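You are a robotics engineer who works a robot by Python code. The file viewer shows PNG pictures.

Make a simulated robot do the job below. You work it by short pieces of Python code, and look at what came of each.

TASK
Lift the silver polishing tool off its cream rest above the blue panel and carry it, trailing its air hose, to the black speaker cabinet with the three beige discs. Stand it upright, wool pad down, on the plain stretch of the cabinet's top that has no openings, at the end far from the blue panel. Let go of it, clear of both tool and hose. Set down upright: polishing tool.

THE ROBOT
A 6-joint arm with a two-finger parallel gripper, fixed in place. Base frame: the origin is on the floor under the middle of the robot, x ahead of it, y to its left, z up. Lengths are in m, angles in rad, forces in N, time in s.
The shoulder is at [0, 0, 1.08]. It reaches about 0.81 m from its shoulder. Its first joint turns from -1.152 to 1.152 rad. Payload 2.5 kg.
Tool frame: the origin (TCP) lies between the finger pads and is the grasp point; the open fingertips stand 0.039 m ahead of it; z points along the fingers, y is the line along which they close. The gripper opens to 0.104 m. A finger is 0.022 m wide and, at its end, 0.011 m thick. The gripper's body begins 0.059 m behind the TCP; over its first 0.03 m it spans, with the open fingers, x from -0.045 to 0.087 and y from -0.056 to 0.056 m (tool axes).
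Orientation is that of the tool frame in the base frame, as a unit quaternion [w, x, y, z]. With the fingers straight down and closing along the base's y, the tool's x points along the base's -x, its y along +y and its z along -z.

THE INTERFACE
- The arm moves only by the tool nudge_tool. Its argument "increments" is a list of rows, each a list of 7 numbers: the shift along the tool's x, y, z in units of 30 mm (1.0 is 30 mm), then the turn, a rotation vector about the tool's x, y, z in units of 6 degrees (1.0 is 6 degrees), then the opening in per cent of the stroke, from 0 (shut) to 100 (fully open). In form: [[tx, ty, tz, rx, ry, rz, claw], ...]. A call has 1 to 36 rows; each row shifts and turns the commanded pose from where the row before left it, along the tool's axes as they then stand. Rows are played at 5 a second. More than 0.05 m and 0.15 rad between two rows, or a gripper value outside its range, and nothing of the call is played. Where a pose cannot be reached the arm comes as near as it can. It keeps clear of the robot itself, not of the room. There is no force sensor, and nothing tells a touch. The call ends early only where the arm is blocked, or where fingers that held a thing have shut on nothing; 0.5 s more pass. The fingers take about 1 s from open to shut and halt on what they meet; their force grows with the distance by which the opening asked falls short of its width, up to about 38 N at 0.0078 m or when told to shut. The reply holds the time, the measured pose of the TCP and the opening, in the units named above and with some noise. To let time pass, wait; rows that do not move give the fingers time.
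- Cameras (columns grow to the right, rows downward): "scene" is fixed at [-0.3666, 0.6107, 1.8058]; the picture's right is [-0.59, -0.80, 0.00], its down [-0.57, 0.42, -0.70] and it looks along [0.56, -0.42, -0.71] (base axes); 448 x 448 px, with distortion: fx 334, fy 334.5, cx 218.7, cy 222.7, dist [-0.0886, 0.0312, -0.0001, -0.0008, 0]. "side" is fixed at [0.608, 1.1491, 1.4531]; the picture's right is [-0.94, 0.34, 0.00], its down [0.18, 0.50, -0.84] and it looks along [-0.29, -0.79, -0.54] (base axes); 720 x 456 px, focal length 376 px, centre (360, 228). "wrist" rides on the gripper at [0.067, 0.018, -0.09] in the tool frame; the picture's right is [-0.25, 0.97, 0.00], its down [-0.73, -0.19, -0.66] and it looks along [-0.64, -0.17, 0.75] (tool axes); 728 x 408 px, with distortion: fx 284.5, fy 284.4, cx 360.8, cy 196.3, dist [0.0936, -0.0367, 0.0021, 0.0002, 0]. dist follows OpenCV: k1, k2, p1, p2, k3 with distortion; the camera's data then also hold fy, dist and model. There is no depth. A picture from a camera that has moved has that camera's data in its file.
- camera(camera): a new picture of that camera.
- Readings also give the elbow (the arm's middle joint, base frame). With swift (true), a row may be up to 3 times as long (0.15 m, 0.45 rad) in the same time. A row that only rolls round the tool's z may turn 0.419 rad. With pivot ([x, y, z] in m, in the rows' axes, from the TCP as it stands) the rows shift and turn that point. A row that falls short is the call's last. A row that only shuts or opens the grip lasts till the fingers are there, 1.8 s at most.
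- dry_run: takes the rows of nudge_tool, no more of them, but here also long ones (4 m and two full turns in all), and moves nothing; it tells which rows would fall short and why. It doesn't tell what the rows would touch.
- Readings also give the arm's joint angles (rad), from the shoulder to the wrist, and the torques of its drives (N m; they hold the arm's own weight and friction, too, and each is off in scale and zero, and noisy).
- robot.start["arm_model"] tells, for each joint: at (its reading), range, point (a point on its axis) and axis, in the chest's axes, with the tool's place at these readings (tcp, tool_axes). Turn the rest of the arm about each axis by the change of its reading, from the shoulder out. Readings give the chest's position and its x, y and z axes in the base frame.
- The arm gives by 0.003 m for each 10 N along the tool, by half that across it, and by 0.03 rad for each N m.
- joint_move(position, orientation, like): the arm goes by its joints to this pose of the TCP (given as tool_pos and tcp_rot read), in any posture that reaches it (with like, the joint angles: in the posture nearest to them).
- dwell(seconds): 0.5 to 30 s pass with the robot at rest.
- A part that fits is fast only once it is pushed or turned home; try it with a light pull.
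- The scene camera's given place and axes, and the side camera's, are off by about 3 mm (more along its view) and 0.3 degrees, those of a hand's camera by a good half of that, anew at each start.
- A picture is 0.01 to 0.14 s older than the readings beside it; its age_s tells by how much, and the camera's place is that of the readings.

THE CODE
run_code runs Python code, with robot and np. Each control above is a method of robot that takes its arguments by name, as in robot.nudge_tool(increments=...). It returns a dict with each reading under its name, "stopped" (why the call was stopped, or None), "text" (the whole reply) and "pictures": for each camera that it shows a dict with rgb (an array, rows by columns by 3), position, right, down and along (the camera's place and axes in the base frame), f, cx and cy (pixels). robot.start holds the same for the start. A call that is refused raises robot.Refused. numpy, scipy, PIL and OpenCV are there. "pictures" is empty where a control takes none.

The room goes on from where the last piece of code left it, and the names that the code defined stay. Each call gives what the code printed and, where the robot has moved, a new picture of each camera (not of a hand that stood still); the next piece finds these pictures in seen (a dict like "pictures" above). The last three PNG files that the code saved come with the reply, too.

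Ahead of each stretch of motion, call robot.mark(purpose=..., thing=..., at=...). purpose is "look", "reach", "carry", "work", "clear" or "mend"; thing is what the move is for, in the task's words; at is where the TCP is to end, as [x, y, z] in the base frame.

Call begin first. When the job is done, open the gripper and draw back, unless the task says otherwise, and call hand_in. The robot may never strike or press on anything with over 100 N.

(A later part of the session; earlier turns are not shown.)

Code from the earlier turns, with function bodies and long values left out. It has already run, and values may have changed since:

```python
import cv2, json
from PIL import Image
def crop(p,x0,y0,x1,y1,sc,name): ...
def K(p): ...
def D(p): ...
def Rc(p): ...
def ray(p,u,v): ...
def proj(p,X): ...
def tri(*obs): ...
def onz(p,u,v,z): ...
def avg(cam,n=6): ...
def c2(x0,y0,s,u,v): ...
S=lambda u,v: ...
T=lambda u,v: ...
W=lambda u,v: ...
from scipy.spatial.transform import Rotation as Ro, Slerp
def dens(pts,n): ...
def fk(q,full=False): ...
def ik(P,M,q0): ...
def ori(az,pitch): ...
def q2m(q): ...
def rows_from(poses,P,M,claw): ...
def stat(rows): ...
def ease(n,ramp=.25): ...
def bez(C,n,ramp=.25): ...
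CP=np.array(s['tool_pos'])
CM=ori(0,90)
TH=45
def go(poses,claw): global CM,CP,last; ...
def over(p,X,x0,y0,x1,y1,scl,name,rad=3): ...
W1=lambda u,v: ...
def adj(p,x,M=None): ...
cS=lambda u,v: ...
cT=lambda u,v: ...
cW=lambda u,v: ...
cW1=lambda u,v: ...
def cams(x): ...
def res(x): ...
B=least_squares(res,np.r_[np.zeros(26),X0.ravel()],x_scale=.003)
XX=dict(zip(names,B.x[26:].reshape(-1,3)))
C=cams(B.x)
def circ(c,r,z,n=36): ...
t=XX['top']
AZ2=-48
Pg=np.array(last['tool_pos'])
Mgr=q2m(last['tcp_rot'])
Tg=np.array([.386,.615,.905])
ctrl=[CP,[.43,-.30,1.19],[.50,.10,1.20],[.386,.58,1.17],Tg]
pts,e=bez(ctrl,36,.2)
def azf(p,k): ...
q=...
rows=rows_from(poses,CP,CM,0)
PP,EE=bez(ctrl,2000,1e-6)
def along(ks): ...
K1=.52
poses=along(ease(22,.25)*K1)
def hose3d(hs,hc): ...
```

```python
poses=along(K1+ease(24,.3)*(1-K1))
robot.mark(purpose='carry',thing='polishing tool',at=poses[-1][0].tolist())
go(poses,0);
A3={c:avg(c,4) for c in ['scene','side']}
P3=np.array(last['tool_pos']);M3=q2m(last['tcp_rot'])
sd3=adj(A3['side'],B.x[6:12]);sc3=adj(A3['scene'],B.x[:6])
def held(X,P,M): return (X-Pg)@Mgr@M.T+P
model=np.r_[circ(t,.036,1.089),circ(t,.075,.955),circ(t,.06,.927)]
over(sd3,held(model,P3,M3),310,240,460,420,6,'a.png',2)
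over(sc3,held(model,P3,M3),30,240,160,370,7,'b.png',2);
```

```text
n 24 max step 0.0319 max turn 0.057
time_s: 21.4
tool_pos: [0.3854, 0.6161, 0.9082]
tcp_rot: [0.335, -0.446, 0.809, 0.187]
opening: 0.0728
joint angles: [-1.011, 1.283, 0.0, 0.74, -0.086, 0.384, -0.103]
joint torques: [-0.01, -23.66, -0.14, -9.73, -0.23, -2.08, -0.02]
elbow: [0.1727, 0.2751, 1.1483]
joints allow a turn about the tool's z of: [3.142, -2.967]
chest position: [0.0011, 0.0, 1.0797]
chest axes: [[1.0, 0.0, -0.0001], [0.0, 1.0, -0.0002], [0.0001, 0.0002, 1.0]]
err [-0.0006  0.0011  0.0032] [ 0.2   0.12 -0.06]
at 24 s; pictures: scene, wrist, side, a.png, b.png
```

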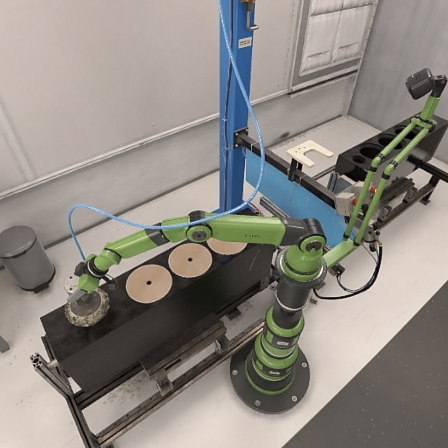

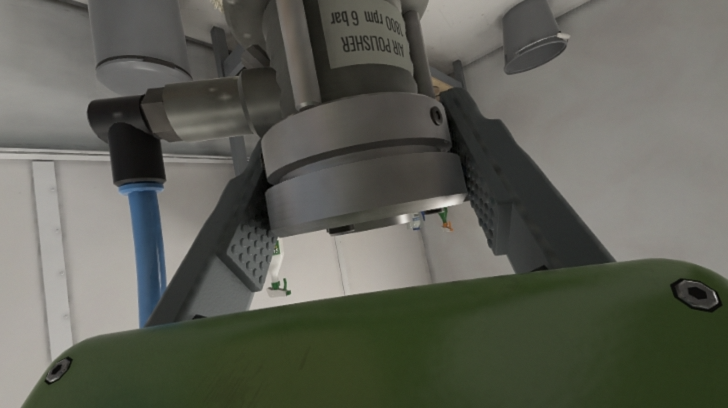

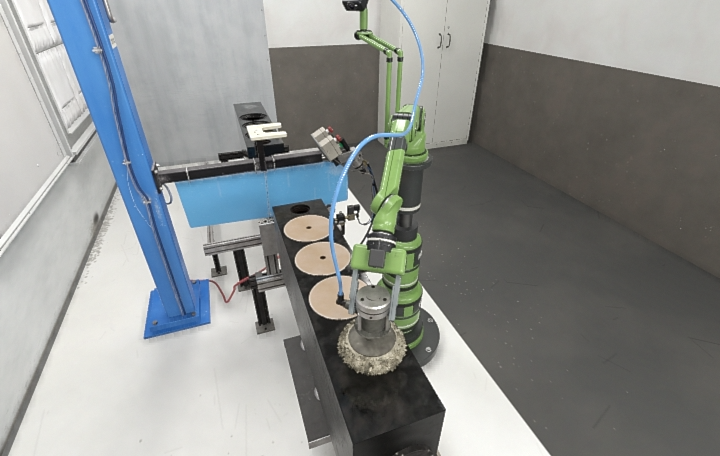

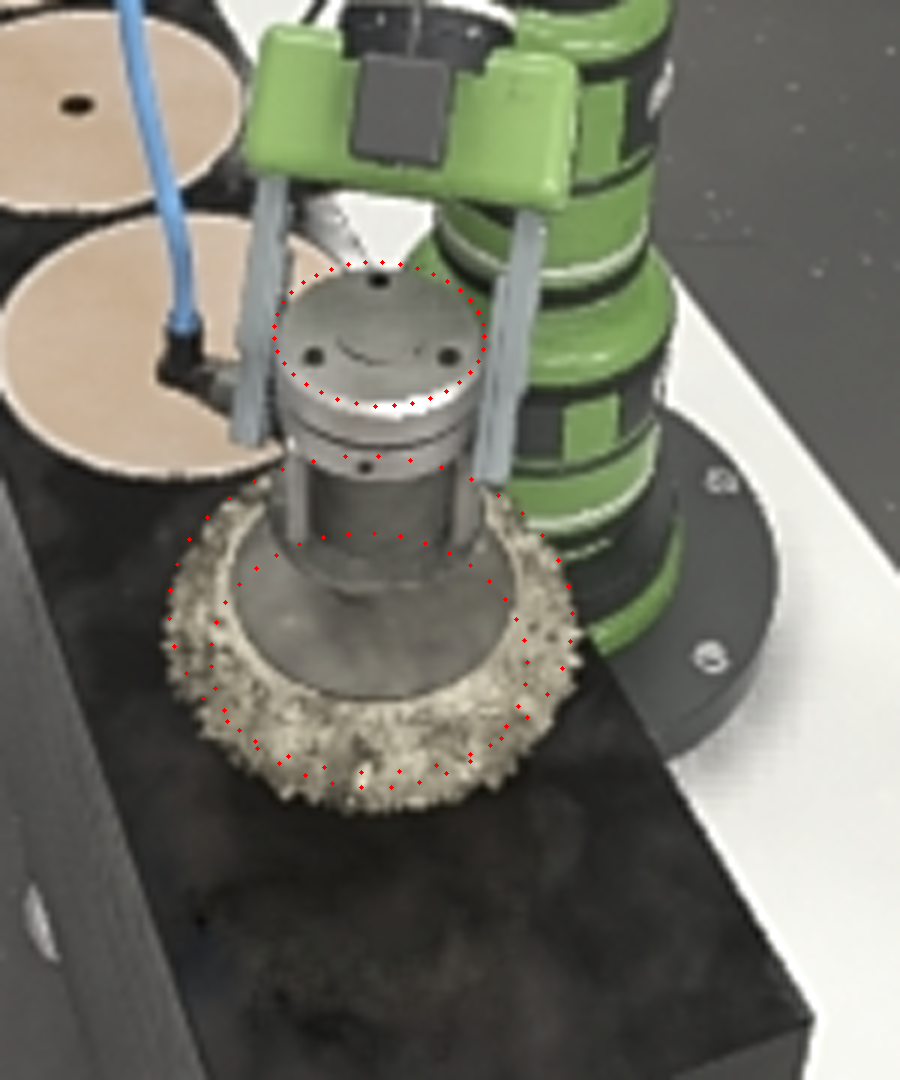

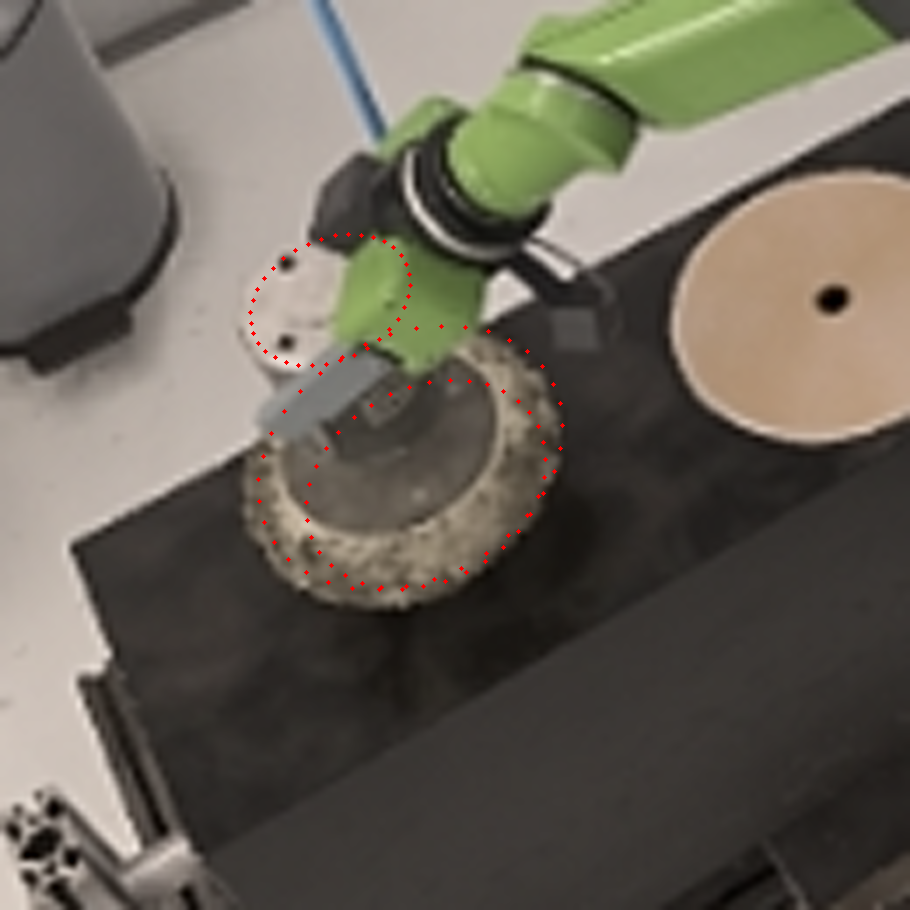

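```python
hose3d([(340,285),(333,255),(331,220),(336,188),(348,163),(362,143),(378,135),(398,134),(411,124),(418,95),(423,65),(418,38),(407,16),(393,1)],
[(84,259),(75,238),(70,217),(74,208),(86,206),(105,214),(130,223),(157,227),(185,225),(212,218),(238,208),(255,192),(263,165),(260,135),(248,105),(237,72),(227,35),(221,1)])
ims=[]
import time
for i in range(3):
    a=robot.camera(camera='side')['pictures']['side']['rgb'][0:300,290:480];b=robot.camera(camera='scene')['pictures']['scene']['rgb'][0:300,40:330]
    ims.append(np.hstack([a,b]));time.sleep(.4)
Image.fromarray(cv2.resize(np.hstack(ims),None,fx=1.3,fy=1.3)).save('a.png')
Image.fromarray(cv2.resize(ims[-1],None,fx=3,fy=3,interpolation=cv2.INTER_CUBIC)).save('b.png')
```

```text
(340, 285) [(0, [0.444, 0.567, 0.934])]
(333, 255) [(8, [0.45, 0.559, 1.002])]
(331, 220) [(19, [0.451, 0.559, 1.084])]
(336, 188) [(26, [0.435, 0.547, 1.143]), (57, [0.399, 0.424, 1.079]), (93, [0.344, 0.232, 0.981])]
(348, 163) [(30, [0.407, 0.534, 1.183]), (44, [0.388, 0.477, 1.158]), (109, [0.284, 0.158, 1.018])]
(362, 143) [(36, [0.37, 0.511, 1.208]), (117, [0.233, 0.139, 1.067])]
(378, 135) [(31, [0.35, 0.536, 1.23]), (42, [0.332, 0.494, 1.215]), (43, [0.33, 0.49, 1.213]), (111, [0.207, 0.198, 1.108])]
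(398, 134) [(25, [0.32, 0.558, 1.235]), (59, [0.267, 0.449, 1.195]), (90, [0.206, 0.323, 1.149])]
(411, 124) [(25, [0.298, 0.56, 1.252]), (62, [0.237, 0.445, 1.212]), (87, [0.186, 0.349, 1.18])]
(418, 95) [(36, [0.268, 0.525, 1.291]), (117, [0.111, 0.235, 1.217])]
(423, 65) [(137, [0.072, 0.177, 1.28])]
(418, 38) [(153, [0.079, 0.148, 1.344])]
(407, 16) [(167, [0.107, 0.133, 1.393])]
(393, 1) [(180, [0.146, 0.124, 1.428])]
at 24 s; pictures: a.png, b.png
```

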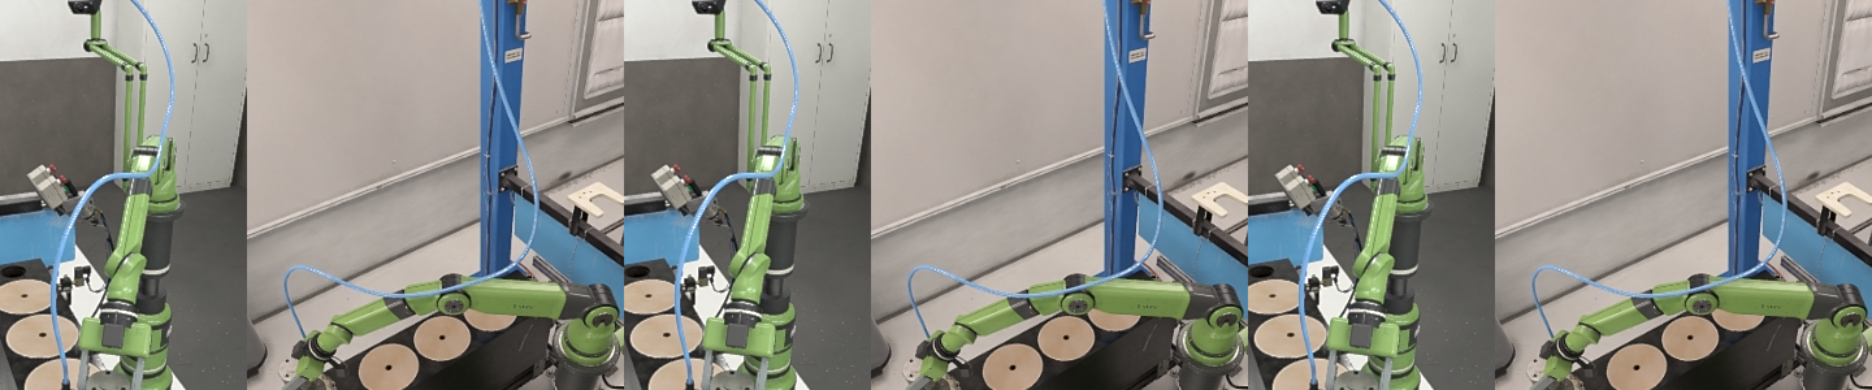

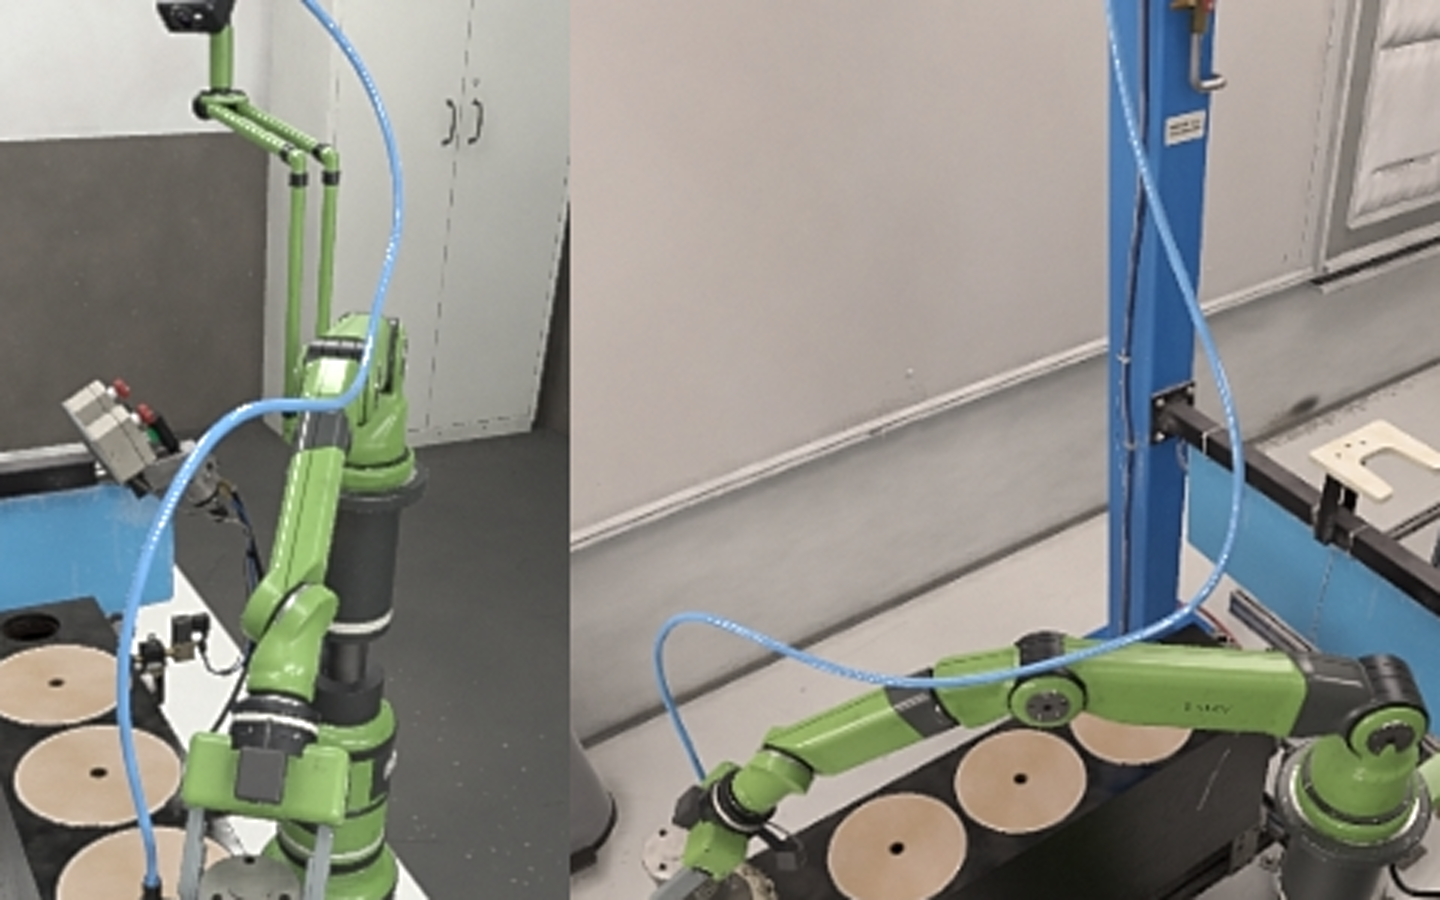

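```python
A3={c:avg(c,6) for c in ['scene','side']}
crop(A3['scene'],280,130,340,180,15,'a.png');crop(A3['side'],238,112,298,152,15,'b.png')
for a,b in [((314,356),(286,263)),((449,356),(286,342))]:
    X=tri((C['sd'],*c2(310,240,6,*a)),(C['sc'],*c2(30,240,7,*b)));print(X,X[0]-P3)
```

```text
(array([0.4112, 0.6253, 0.9288]), [0.0003, 0.0003]) [0.0258 0.0092 0.0206]
(array([0.3689, 0.6405, 0.9289]), [0.0002, 0.0002]) [-0.0165  0.0244  0.0207]
at 24 s; pictures: a.png, b.png
```

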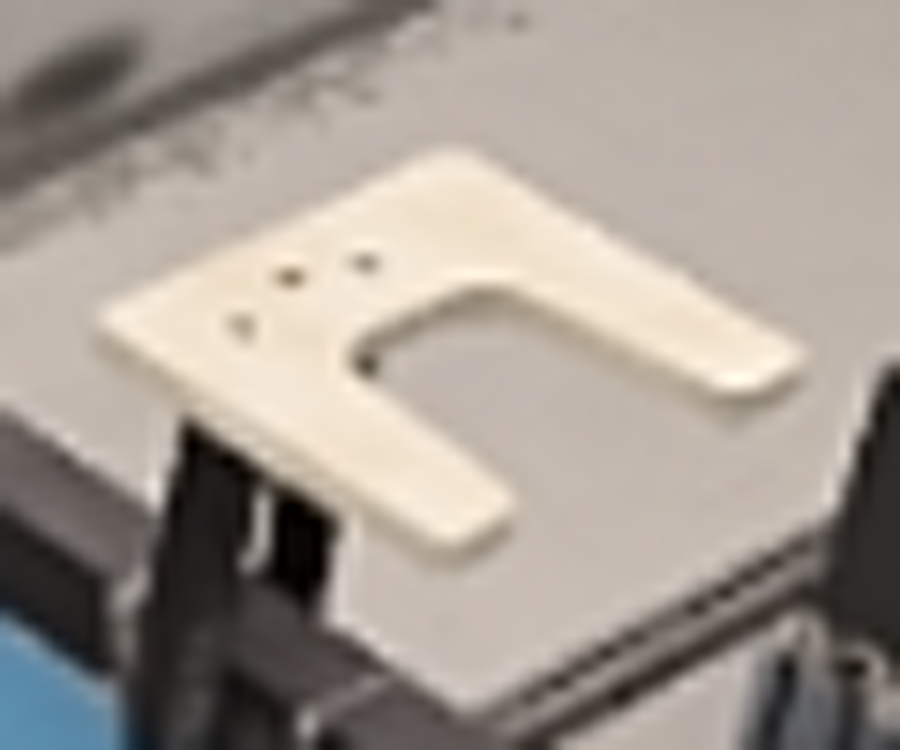

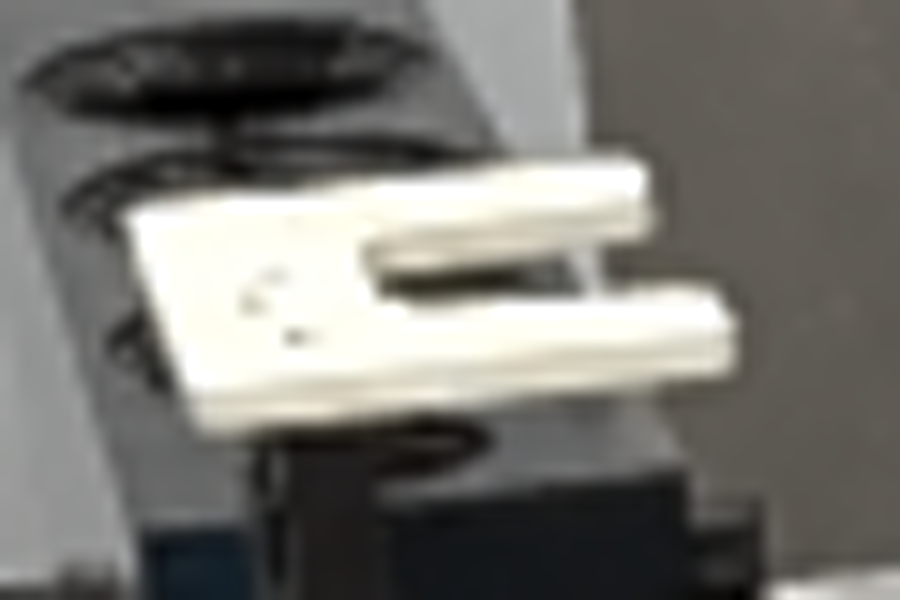

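```python
zs=[]
for a,b in [((297,336),(241,325)),((252,301),(290,276)),((275,276),(364,262)),((190,398),(97,320)),((125,214),(452,143))]:
    X=tri((C['sd'],*c2(238,112,15,*a)),(C['sc'],*c2(280,130,15,*b)));print(X);zs.append(X[0][2])
zc=.7225+Pg[2]-np.mean(zs);print('contact z',zc)
zc=float(np.clip(zc,.869,.876))
E=np.array([CP[0],CP[1],zc]);robot.mark(purpose='carry',thing='polishing tool',at=E.tolist())
c0=CP.copy();go([(c0+(E-c0)*k,CM) for k in ease(8,.5)],0);
```

```text
(array([ 0.4815, -0.4782,  0.9294]), [0.0005, 0.0005])
(array([ 0.4902, -0.5095,  0.9309]), [0.0005, 0.0005])
(array([ 0.4813, -0.5344,  0.9305]), [0.0013, 0.0013])
(array([ 0.5152, -0.4489,  0.9245]), [0.0005, 0.0005])
(array([ 0.5161, -0.6158,  0.9283]), [0.0009, 0.0009])
contact z 0.8674800000000003
n 8 max step 0.0069 max turn 0.0
time_s: 25.8
tool_pos: [0.3863, 0.616, 0.8694]
tcp_rot: [0.334, -0.446, 0.809, 0.187]
opening: 0.0728
joint angles: [-1.011, 1.367, 0.0, 0.695, -0.07, 0.337, -0.096]
joint torques: [-0.41, -23.3, -0.09, -9.48, -0.26, -2.23, 0.08]
elbow: [0.1745, 0.2775, 1.119]
joints allow a turn about the tool's z of: [3.142, -2.967]
chest position: [0.0011, 0.0, 1.0797]
chest axes: [[1.0, 0.0, -0.0001], [0.0, 1.0, -0.0002], [0.0001, 0.0002, 1.0]]
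err [0.0003 0.001  0.0004] [ 0.15  0.22 -0.04]
at 26 s; pictures: scene, wrist, side
```

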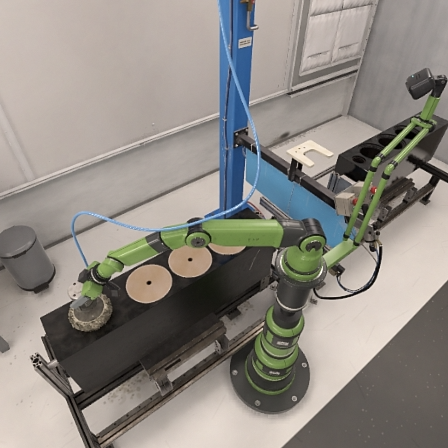

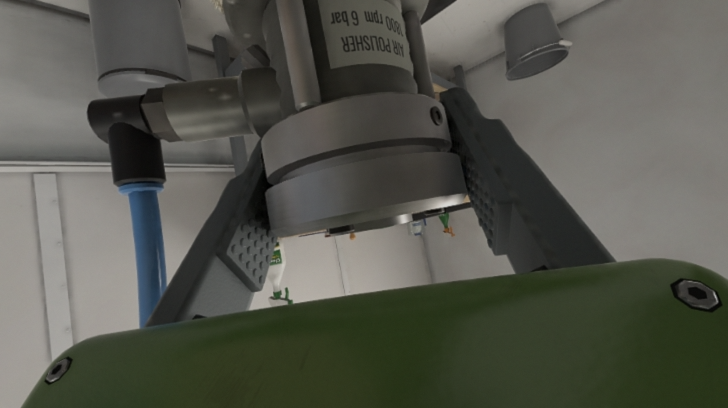

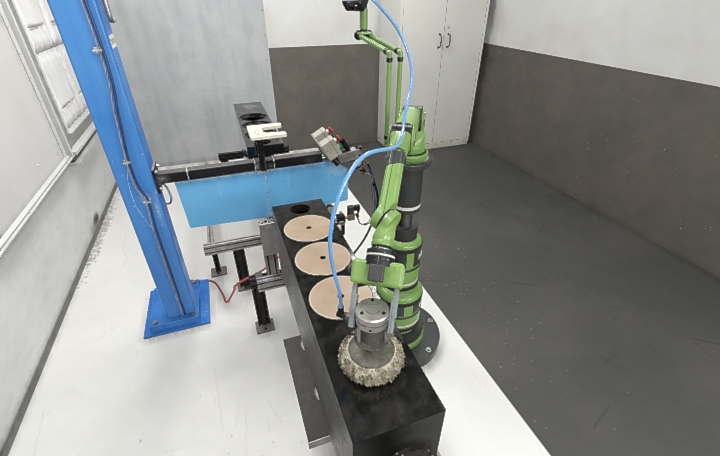

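```python
robot.mark(purpose='carry',thing='polishing tool',at=[.386,.615,.864])
for i in range(4):
    go([(CP-[0,0,.003],CM)],0)
    tq=last['joint torques']
    if tq[1]>-19.5 or tq[3]>-7.3 or last['stopped']: break
```

```text
n 1 max step 0.003 max turn 0.0
time_s: 26.5
tool_pos: [0.3864, 0.6157, 0.8696]
tcp_rot: [0.336, -0.446, 0.808, 0.188]
opening: 0.0728
joint angles: [-1.009, 1.372, 0.0, 0.691, -0.068, 0.335, -0.098]
joint torques: [-0.9, -21.4, 0.05, -7.73, -0.2, -1.76, 0.09]
elbow: [0.1773, 0.2781, 1.1181]
joints allow a turn about the tool's z of: [3.142, -2.967]
chest position: [0.0011, -0.0001, 1.0797]
chest axes: [[1.0, 0.0, -0.0001], [0.0, 1.0, -0.0001], [0.0001, 0.0001, 1.0]]
err [0.0004 0.0007 0.0036] [0.37 0.05 0.01]
n 1 max step 0.003 max turn 0.0
time_s: 26.9
tool_pos: [0.3862, 0.6166, 0.8671]
tcp_rot: [0.335, -0.446, 0.808, 0.189]
opening: 0.0728
joint angles: [-1.009, 1.374, 0.0, 0.691, -0.063, 0.332, -0.101]
joint torques: [0.03, -18.23, -0.38, -6.7, -0.23, -1.1, -0.08]
elbow: [0.1758, 0.2768, 1.1192]
joints allow a turn about the tool's z of: [3.142, -2.967]
chest position: [0.0011, -0.0001, 1.0797]
chest axes: [[1.0, 0.0, -0.0001], [0.0, 1.0, -0.0001], [0.0001, 0.0001, 1.0]]
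err [0.0002 0.0016 0.0041] [0.41 0.19 0.07]
at 27 s; pictures: scene, wrist, side
```

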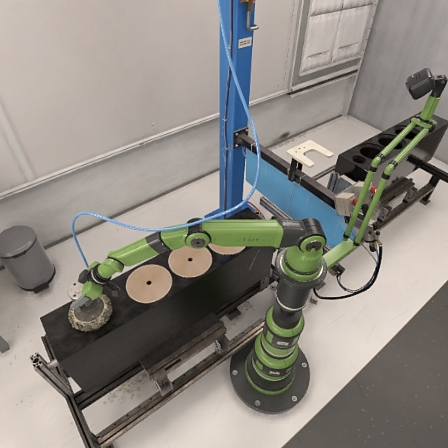

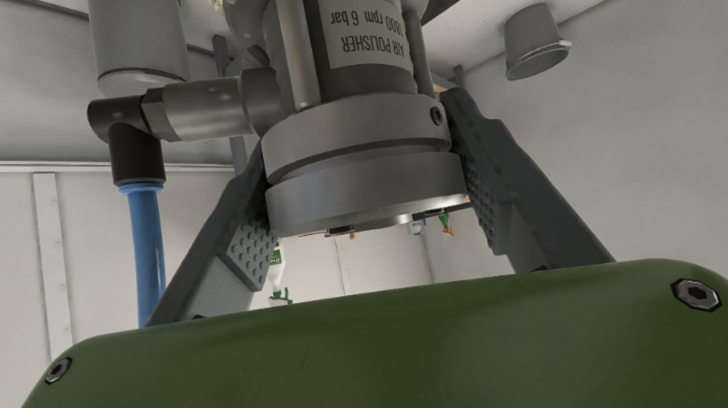

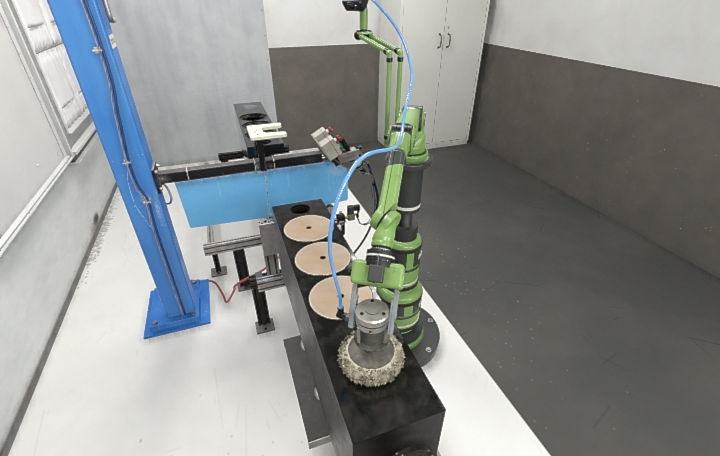

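```python
A4={c:avg(c,6) for c in ['scene','side']}
from scipy.sparse.csgraph import dijkstra
from scipy.ndimage import gaussian_filter1d, map_coordinates
def snap(im,pts,n=120):
    P=dens(pts,n);f=im.astype(float);bl=f[...,2]-f[...,0]
    T=np.gradient(P,axis=0);T/=np.linalg.norm(T,axis=1)[:,None];N=np.c_[-T[:,1],T[:,0]];o=np.linspace(-5,5,41);sh=[]
    for p,nn in zip(P,N):
        Q=p+o[:,None]*nn;v=np.clip(map_coordinates(bl,[Q[:,1],Q[:,0]],order=1,mode='nearest')-25,0,None)
        sh.append((v*o).sum()/v.sum() if v.sum()>0 and v[0]==0 and v[-1]==0 else 0)
    return P+gaussian_filter1d(np.array(sh),1.5)[:,None]*N
hs4=snap(A4['side']['rgb'],[(341,306),(335,272),(331,240),(334,210),(343,183),(355,163),(370,152),(390,149),(400,141),(404,115),(410,85),(407,55),(396,27),(374,1)])
hc4=snap(A4['scene']['rgb'],[(87,267),(78,245),(73,225),(77,214),(88,213),(107,219),(130,226),(155,229),(183,226),(210,218),(236,207),(253,191),(260,165),(256,135),(245,103),(233,70),(224,35),(219,1)])
def match(hs,hc):
    ra=[ray(C['sd'],*p) for p in hs];rb=[ray(C['sc'],*p) for p in hc]
    da=np.array([r[1] for r in ra]);db=np.array([r[1] for r in rb]);b=rb[0][0]-ra[0][0]
    n=np.cross(da[:,None],db[None]);E=np.abs(n@b)/np.linalg.norm(n,axis=2)
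    Dm=np.full(E.shape,np.inf);Dm[0,0]=E[0,0];bk={}
    for i in range(len(da)):
        for j in range(len(db)):
            if i+j==0: continue
            c=[(Dm[a,bb]+pen,(a,bb)) for a,bb,pen in ((i-1,j-1,0),(i-1,j,.001),(i,j-1,.001)) if a>=0 and bb>=0];m=min(c);Dm[i,j]=m[0]+E[i,j];bk[i,j]=m[1]
    k=(len(da)-1,int(np.argmin(Dm[-1])));path=[k]
    while k in bk:k=bk[k];path.append(k)
    X=np.array([tri((C['sd'],*hs[i]),(C['sc'],*hc[j]))[0] for i,j in path[::-1]]);return gaussian_filter1d(X,2.5,axis=0,mode='nearest')
H4=match(hs4,hc4);print(H4[::5].round(3))
q4=np.array(last['joint angles']);print(np.array(fk(q4,True)[2]).round(3))
over(adj(A4['side'],B.x[6:12]),H4,290,0,480,400,3,'a.png',1);over(adj(A4['scene'],B.x[:6]),H4,40,0,340,340,3,'b.png',1);
```

```text
[[0.447 0.57  0.887]
 [0.444 0.565 0.909]
 [0.448 0.562 0.946]
 [0.453 0.561 0.984]
 [0.456 0.561 1.022]
 [0.453 0.559 1.055]
 [0.447 0.555 1.085]
 [0.437 0.549 1.111]
 [0.425 0.542 1.134]
 [0.409 0.532 1.155]
 [0.387 0.52  1.171]
 [0.357 0.499 1.178]
 [0.318 0.47  1.172]
 [0.28  0.438 1.162]
 [0.247 0.401 1.153]
 [0.219 0.36  1.15 ]
 [0.193 0.317 1.156]
 [0.17  0.274 1.168]
 [0.145 0.234 1.186]
 [0.12  0.198 1.212]
 [0.103 0.17  1.244]
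 [0.098 0.149 1.278]
 [0.104 0.134 1.313]
 [0.119 0.125 1.347]
 [0.14  0.119 1.377]
 [0.164 0.113 1.403]
 [0.184 0.107 1.422]]
[[0.    0.    0.965]
 [0.    0.    1.08 ]
 [0.052 0.082 1.099]
 [0.175 0.278 1.118]
 [0.223 0.354 1.101]
 [0.309 0.491 1.014]
 [0.333 0.529 0.969]]
at 27 s; pictures: a.png, b.png
```

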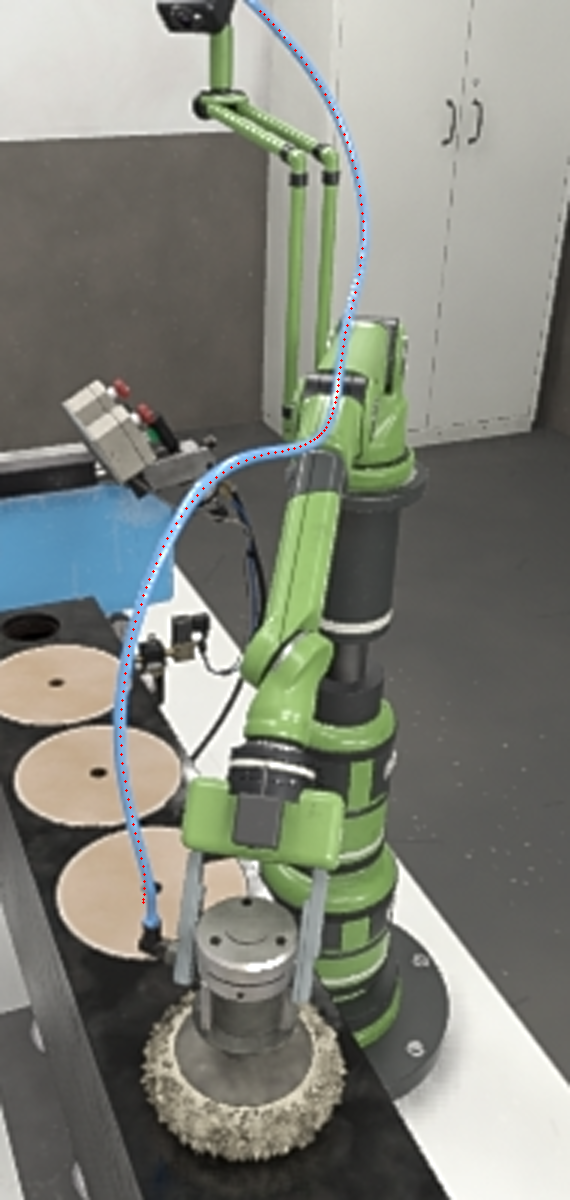

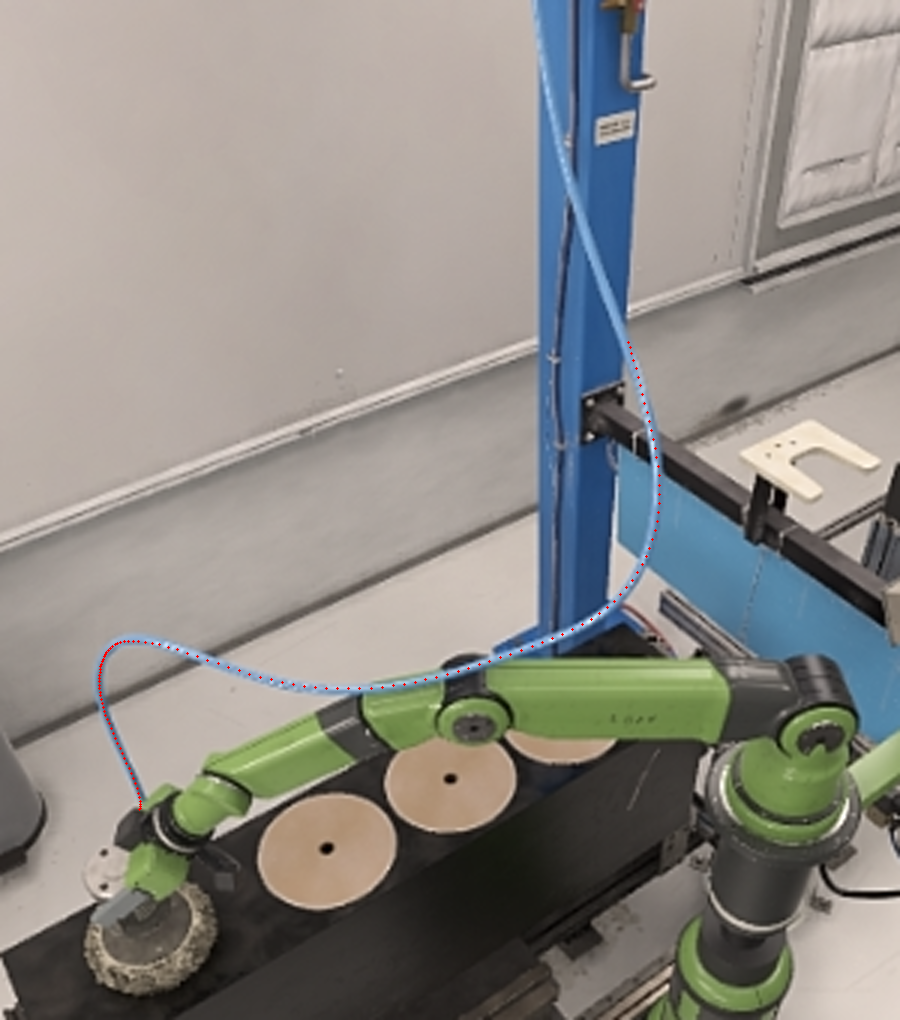

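```python
qref=np.array([-1.011,1.367,0,.695,-.07,.337,-.096]);pr,mr,jr=fk(qref,True)
offc=np.array([.386,.615,.869])-pr;print('model offset',offc.round(4),np.degrees(Ro.from_matrix(mr@CM.T).as_rotvec()).round(2))
lw=CM.T@(pr-jr[5]);print(lw)
W0=CP-offc-CM@lw;az0=np.degrees(np.arctan2(CM[1,2],CM[0,2]))
l1=np.linalg.norm(jr[3]-jr[1]);l2=np.linalg.norm(jr[5]-jr[3]);print(l1,l2,W0)
sm=lambda x:(lambda y:y*y*(3-2*y))(np.clip(x,0,1))
d0=np.linalg.norm(W0-[0,0,1.08]);b0=np.arccos((d0**2-l1**2-l2**2)/(2*l1*l2));aw=np.arctan2(W0[1],W0[0])
P4=np.array(last['tool_pos']);M4=q2m(last['tcp_rot'])
dirn=(XX['hose']-t)[:2];dirn/=np.linalg.norm(dirn)
tube=held(np.array([[*(t[:2]+dirn*k),1.043] for k in np.linspace(.03,.085,20)]),P4,M4)
fing=np.array([[x,y,z] for x in (-.011,0,.011) for y in (-.046,-.052,-.058) for z in np.linspace(-.06,.039,30)])
body=np.array([[x,y,z] for x in (-.025,0,.025) for y in (-.06,) for z in np.linspace(-.11,-.02,10)])
N=30;poses=[];q=qref
for i in range(1,N+1):
    a=sm(i/9);b=b0+(.17-b0)*a;dd=np.sqrt(l1**2+l2**2+2*l1*l2*np.cos(b));z=W0[2]+(1.080-W0[2])*a
    k=sm((i-20)/10);z+=.04*k;dd-=.012*k
    pit=45+37*sm(i/19);da=-30*sm((i-12)/18)
    rr=np.sqrt(dd**2-(z-1.08)**2);Rz=Ro.from_euler('z',da,degrees=True).as_matrix()
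    m=ori(az0+da,pit);p=Rz@(np.array([rr*np.cos(aw),rr*np.sin(aw),z])+offc)+m@lw;poses.append((p,m))
    q,er=ik(p-Rz@offc,m@CM.T@mr,q);jp=fk(q,True)[2]
    arm=np.r_[np.linspace(jp[1],jp[3],20),np.linspace(jp[4]+(jp[4]-jp[5])*.2,jp[5],20)]
    md=lambda A,Bq:np.linalg.norm(A[:,None]-Bq[None],axis=2).min().round(3)
    print(i,p.round(3),round(np.hypot(*p[:2]),3),round(pit),q.round(2),'tube',round(md(fing@m.T+p+[0,0,.002],tube)-.0115,3),'riser',md(body@m.T+p,H4),'arm',md(arm,H4))
rows=rows_from(poses,CP,CM,88);stat(rows);print(robot.dry_run(increments=rows)['text'])
```

```text
model offset [ 0.0004 -0.002  -0.0008] [0.3  0.17 0.09]
[-0.00062212  0.00097734  0.20849774]
0.3311776109582289 0.27134116430508487 [0.30782651 0.49120556 1.01079791]
1 [0.386 0.615 0.865] 0.726 45 [-1.01  1.38  0.    0.67 -0.07  0.35 -0.1 ] tube 0.008 riser 0.016 arm 0.038
2 [0.387 0.616 0.869] 0.727 46 [-1.01  1.38  0.    0.64 -0.09  0.4  -0.11] tube 0.01 riser 0.017 arm 0.037
3 [0.387 0.616 0.875] 0.727 47 [-1.01  1.39  0.    0.6  -0.11  0.47 -0.13] tube 0.014 riser 0.016 arm 0.036
4 [0.386 0.615 0.881] 0.726 49 [-1.01  1.39  0.    0.55 -0.13  0.56 -0.15] tube 0.016 riser 0.016 arm 0.035
5 [0.385 0.613 0.888] 0.724 51 [-1.01  1.4   0.    0.49 -0.16  0.67 -0.17] tube 0.018 riser 0.016 arm 0.034
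6 [0.383 0.61  0.894] 0.72 54 [-1.01  1.4   0.    0.44 -0.19  0.77 -0.2 ] tube 0.016 riser 0.017 arm 0.033
7 [0.379 0.604 0.897] 0.714 56 [-1.01  1.41  0.    0.4  -0.22  0.87 -0.23] tube 0.016 riser 0.02 arm 0.032
8 [0.375 0.598 0.898] 0.706 59 [-1.01  1.41  0.    0.36 -0.25  0.96 -0.26] tube 0.014 riser 0.019 arm 0.032
9 [0.371 0.591 0.895] 0.697 62 [-1.01  1.41  0.    0.35 -0.27  1.04 -0.28] tube 0.01 riser 0.018 arm 0.032
10 [0.366 0.582 0.891] 0.688 65 [-1.01  1.41  0.    0.35 -0.29  1.1  -0.3 ] tube 0.01 riser 0.021 arm 0.032
11 [0.36  0.574 0.886] 0.678 68 [-1.01  1.41  0.    0.35 -0.31  1.16 -0.32] tube 0.01 riser 0.026 arm 0.032
12 [0.355 0.566 0.883] 0.669 71 [-1.01  1.41  0.    0.35 -0.33  1.22 -0.33] tube 0.012 riser 0.033 arm 0.032
13 [0.353 0.557 0.88 ] 0.66 73 [-1.01  1.41  0.    0.35 -0.35  1.27 -0.35] tube 0.02 riser 0.039 arm 0.032
14 [0.356 0.545 0.877] 0.651 76 [-0.99  1.41  0.    0.35 -0.37  1.33 -0.37] tube 0.026 riser 0.046 arm 0.034
15 [0.363 0.532 0.876] 0.644 78 [-0.97  1.41  0.    0.35 -0.38  1.37 -0.39] tube 0.034 riser 0.055 arm 0.038
16 [0.374 0.516 0.874] 0.637 80 [-0.94  1.41  0.    0.35 -0.4   1.41 -0.4 ] tube 0.044 riser 0.068 arm 0.044
17 [0.388 0.5   0.873] 0.633 81 [-0.91  1.41  0.    0.35 -0.41  1.44 -0.41] tube 0.059 riser 0.085 arm 0.054
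18 [0.404 0.483 0.873] 0.63 82 [-0.88  1.41  0.    0.35 -0.41  1.46 -0.42] tube 0.076 riser 0.106 arm 0.066
19 [0.422 0.466 0.873] 0.629 82 [-0.84  1.41  0.    0.35 -0.42  1.46 -0.42] tube 0.098 riser 0.128 arm 0.079
20 [0.442 0.447 0.873] 0.629 82 [-0.79  1.41  0.    0.35 -0.42  1.46 -0.42] tube 0.124 riser 0.153 arm 0.094
21 [0.46  0.428 0.874] 0.628 82 [-0.75  1.4   0.    0.37 -0.41  1.46 -0.42] tube 0.15 riser 0.179 arm 0.105
22 [0.478 0.407 0.877] 0.627 82 [-0.71  1.39  0.    0.4  -0.41  1.44 -0.41] tube 0.178 riser 0.206 arm 0.112
23 [0.493 0.385 0.881] 0.626 82 [-0.66  1.36  0.    0.44 -0.4   1.42 -0.41] tube 0.204 riser 0.233 arm 0.118
24 [0.507 0.364 0.887] 0.624 82 [-0.62  1.33  0.    0.48 -0.4   1.41 -0.4 ] tube 0.23 riser 0.259 arm 0.124
25 [0.519 0.344 0.893] 0.622 82 [-0.59  1.31  0.    0.51 -0.39  1.39 -0.4 ] tube 0.256 riser 0.282 arm 0.128
26 [0.528 0.326 0.899] 0.62 82 [-0.55  1.28  0.    0.55 -0.39  1.38 -0.39] tube 0.276 riser 0.303 arm 0.133
27 [0.535 0.31  0.904] 0.618 82 [-0.53  1.26  0.    0.58 -0.38  1.37 -0.39] tube 0.294 riser 0.32 arm 0.136
28 [0.54  0.298 0.909] 0.617 82 [-0.51  1.24  0.    0.6  -0.38  1.37 -0.39] tube 0.308 riser 0.334 arm 0.138
29 [0.543 0.29  0.912] 0.616 82 [-0.49  1.23  0.    0.61 -0.38  1.37 -0.39] tube 0.318 riser 0.342 arm 0.14
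30 [0.544 0.288 0.913] 0.615 82 [-0.49  1.22  0.    0.62 -0.38  1.36 -0.38] tube 0.32 riser 0.345 arm 0.14
n 30 max step 0.0275 max turn 0.051
every row is in reach
at 27 s; pictures: scene, wrist, side
```

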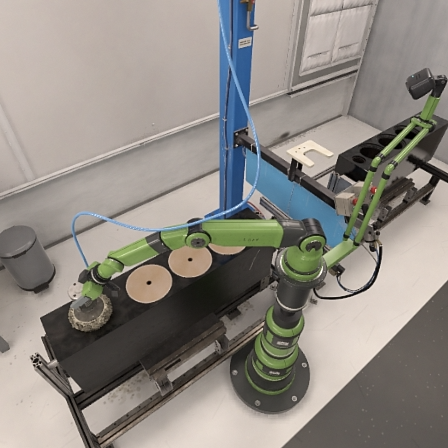

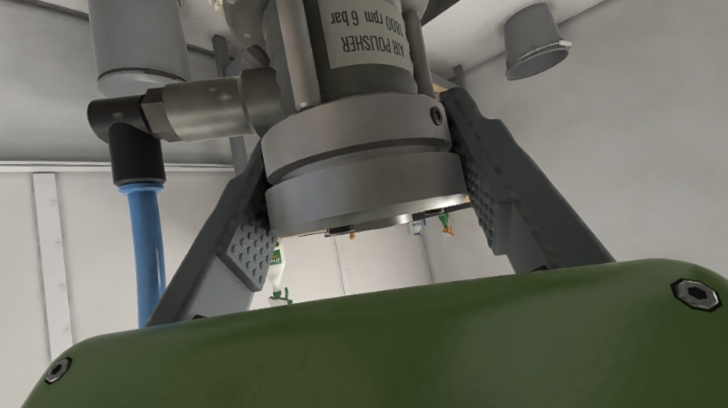

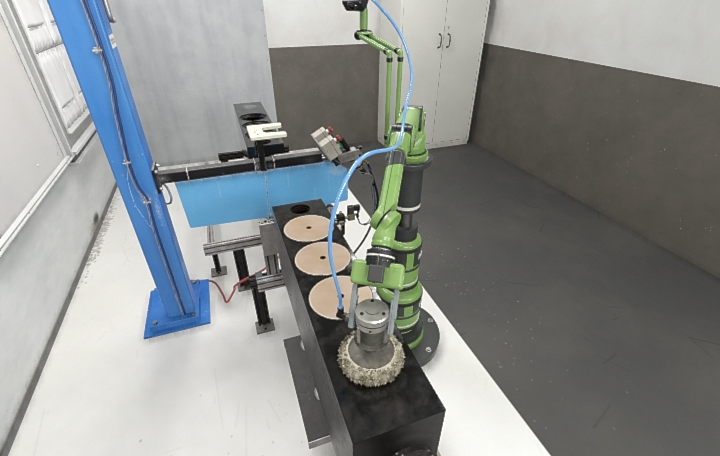

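```python
RET=poses
robot.mark(purpose='clear',thing='polishing tool',at=CP.tolist())
go([(CP,CM)],88);
p=adj(avg('side',4),B.x[6:12]);over(p,held(model,P4,M4),310,240,460,420,6,'a.png',2);
```

```text
n 1 max step 0.0 max turn 0.0
time_s: 27.6
tool_pos: [0.386, 0.6177, 0.8659]
tcp_rot: [0.338, -0.448, 0.806, 0.186]
opening: 0.0914
joint angles: [-1.012, 1.381, 0.0, 0.682, -0.084, 0.332, -0.086]
joint torques: [0.65, -13.79, -0.1, -3.81, -0.2, -0.44, 0.15]
elbow: [0.1728, 0.2789, 1.1169]
joints allow a turn about the tool's z of: [3.142, -2.967]
chest position: [0.001, -0.0002, 1.0797]
chest axes: [[1.0, 0.0, 0.0], [0.0, 1.0, 0.0], [0.0, 0.0, 1.0]]
err [0.     0.0027 0.0029] [ 0.25 -0.36  0.18]
at 29 s; pictures: scene, wrist, side, a.png
```

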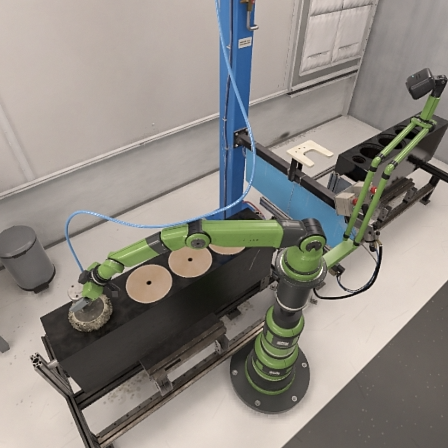

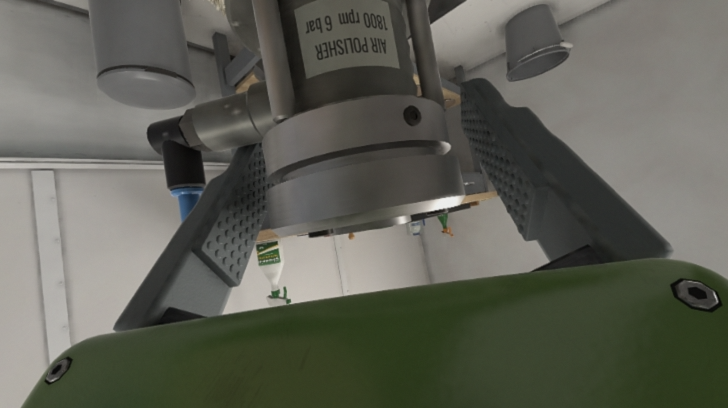

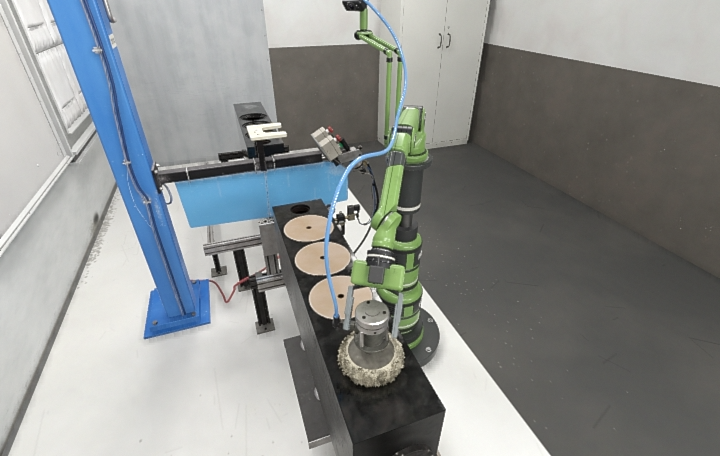

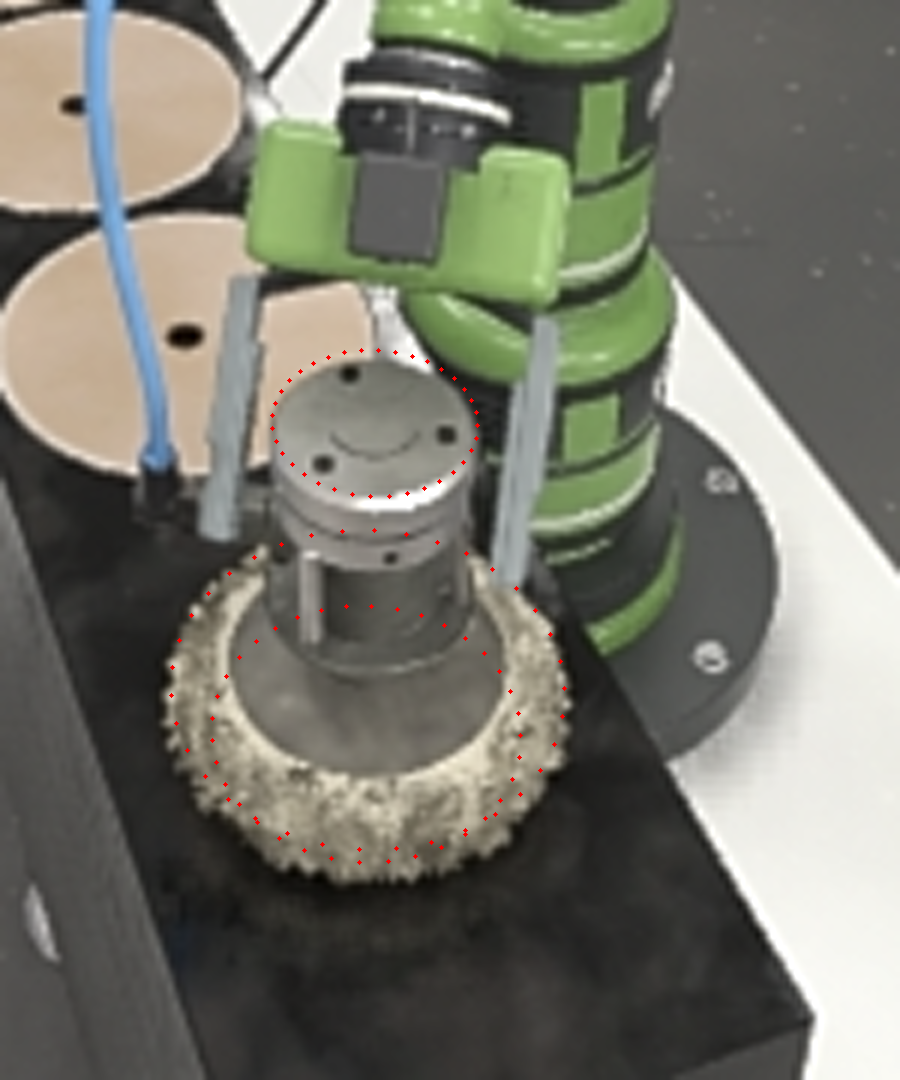

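```python
poses=[]
for i in range(1,17):
    a=sm(i/8);b=b0+(.17-b0)*a;dd=np.sqrt(l1**2+l2**2+2*l1*l2*np.cos(b));z=W0[2]+(1.082-W0[2])*a
    pit=45+35*sm((i-1)/15);rr=np.sqrt(dd**2-(z-1.08)**2)
    m=ori(az0,pit);poses.append((np.array([rr*np.cos(aw),rr*np.sin(aw),z])+offc+m@lw,m))
d=robot.dry_run(increments=rows_from(poses,CP,CM,88))['text'];print(d)
if 'every row is in reach' in d:
    robot.mark(purpose='clear',thing='polishing tool',at=poses[-1][0].tolist())
    go(poses,88)
    p=adj(avg('side',4),B.x[6:12]);over(p,held(model,P4,M4),310,240,460,420,6,'a.png',2);
```

```text
every row is in reach
n 16 max step 0.0127 max turn 0.061
time_s: 33.1
tool_pos: [0.339, 0.5417, 0.8763]
tcp_rot: [0.076, -0.484, 0.871, 0.041]
opening: 0.0914
joint angles: [-1.012, 1.436, 0.0, 0.295, -0.426, 1.466, -0.424]
joint torques: [-0.08, -15.02, -0.1, -4.82, -0.06, -0.26, 0.08]
elbow: [0.1757, 0.2817, 1.096]
joints allow a turn about the tool's z of: [3.491, -2.618]
chest position: [0.001, -0.0002, 1.0797]
chest axes: [[1.0, 0.0, 0.0], [0.0, 1.0, 0.0], [0.0, 0.0, 1.0]]
err [0.0011 0.0032 0.0003] [-0.15 -0.05  0.22]
at 33 s; pictures: scene, wrist, side, a.png
```

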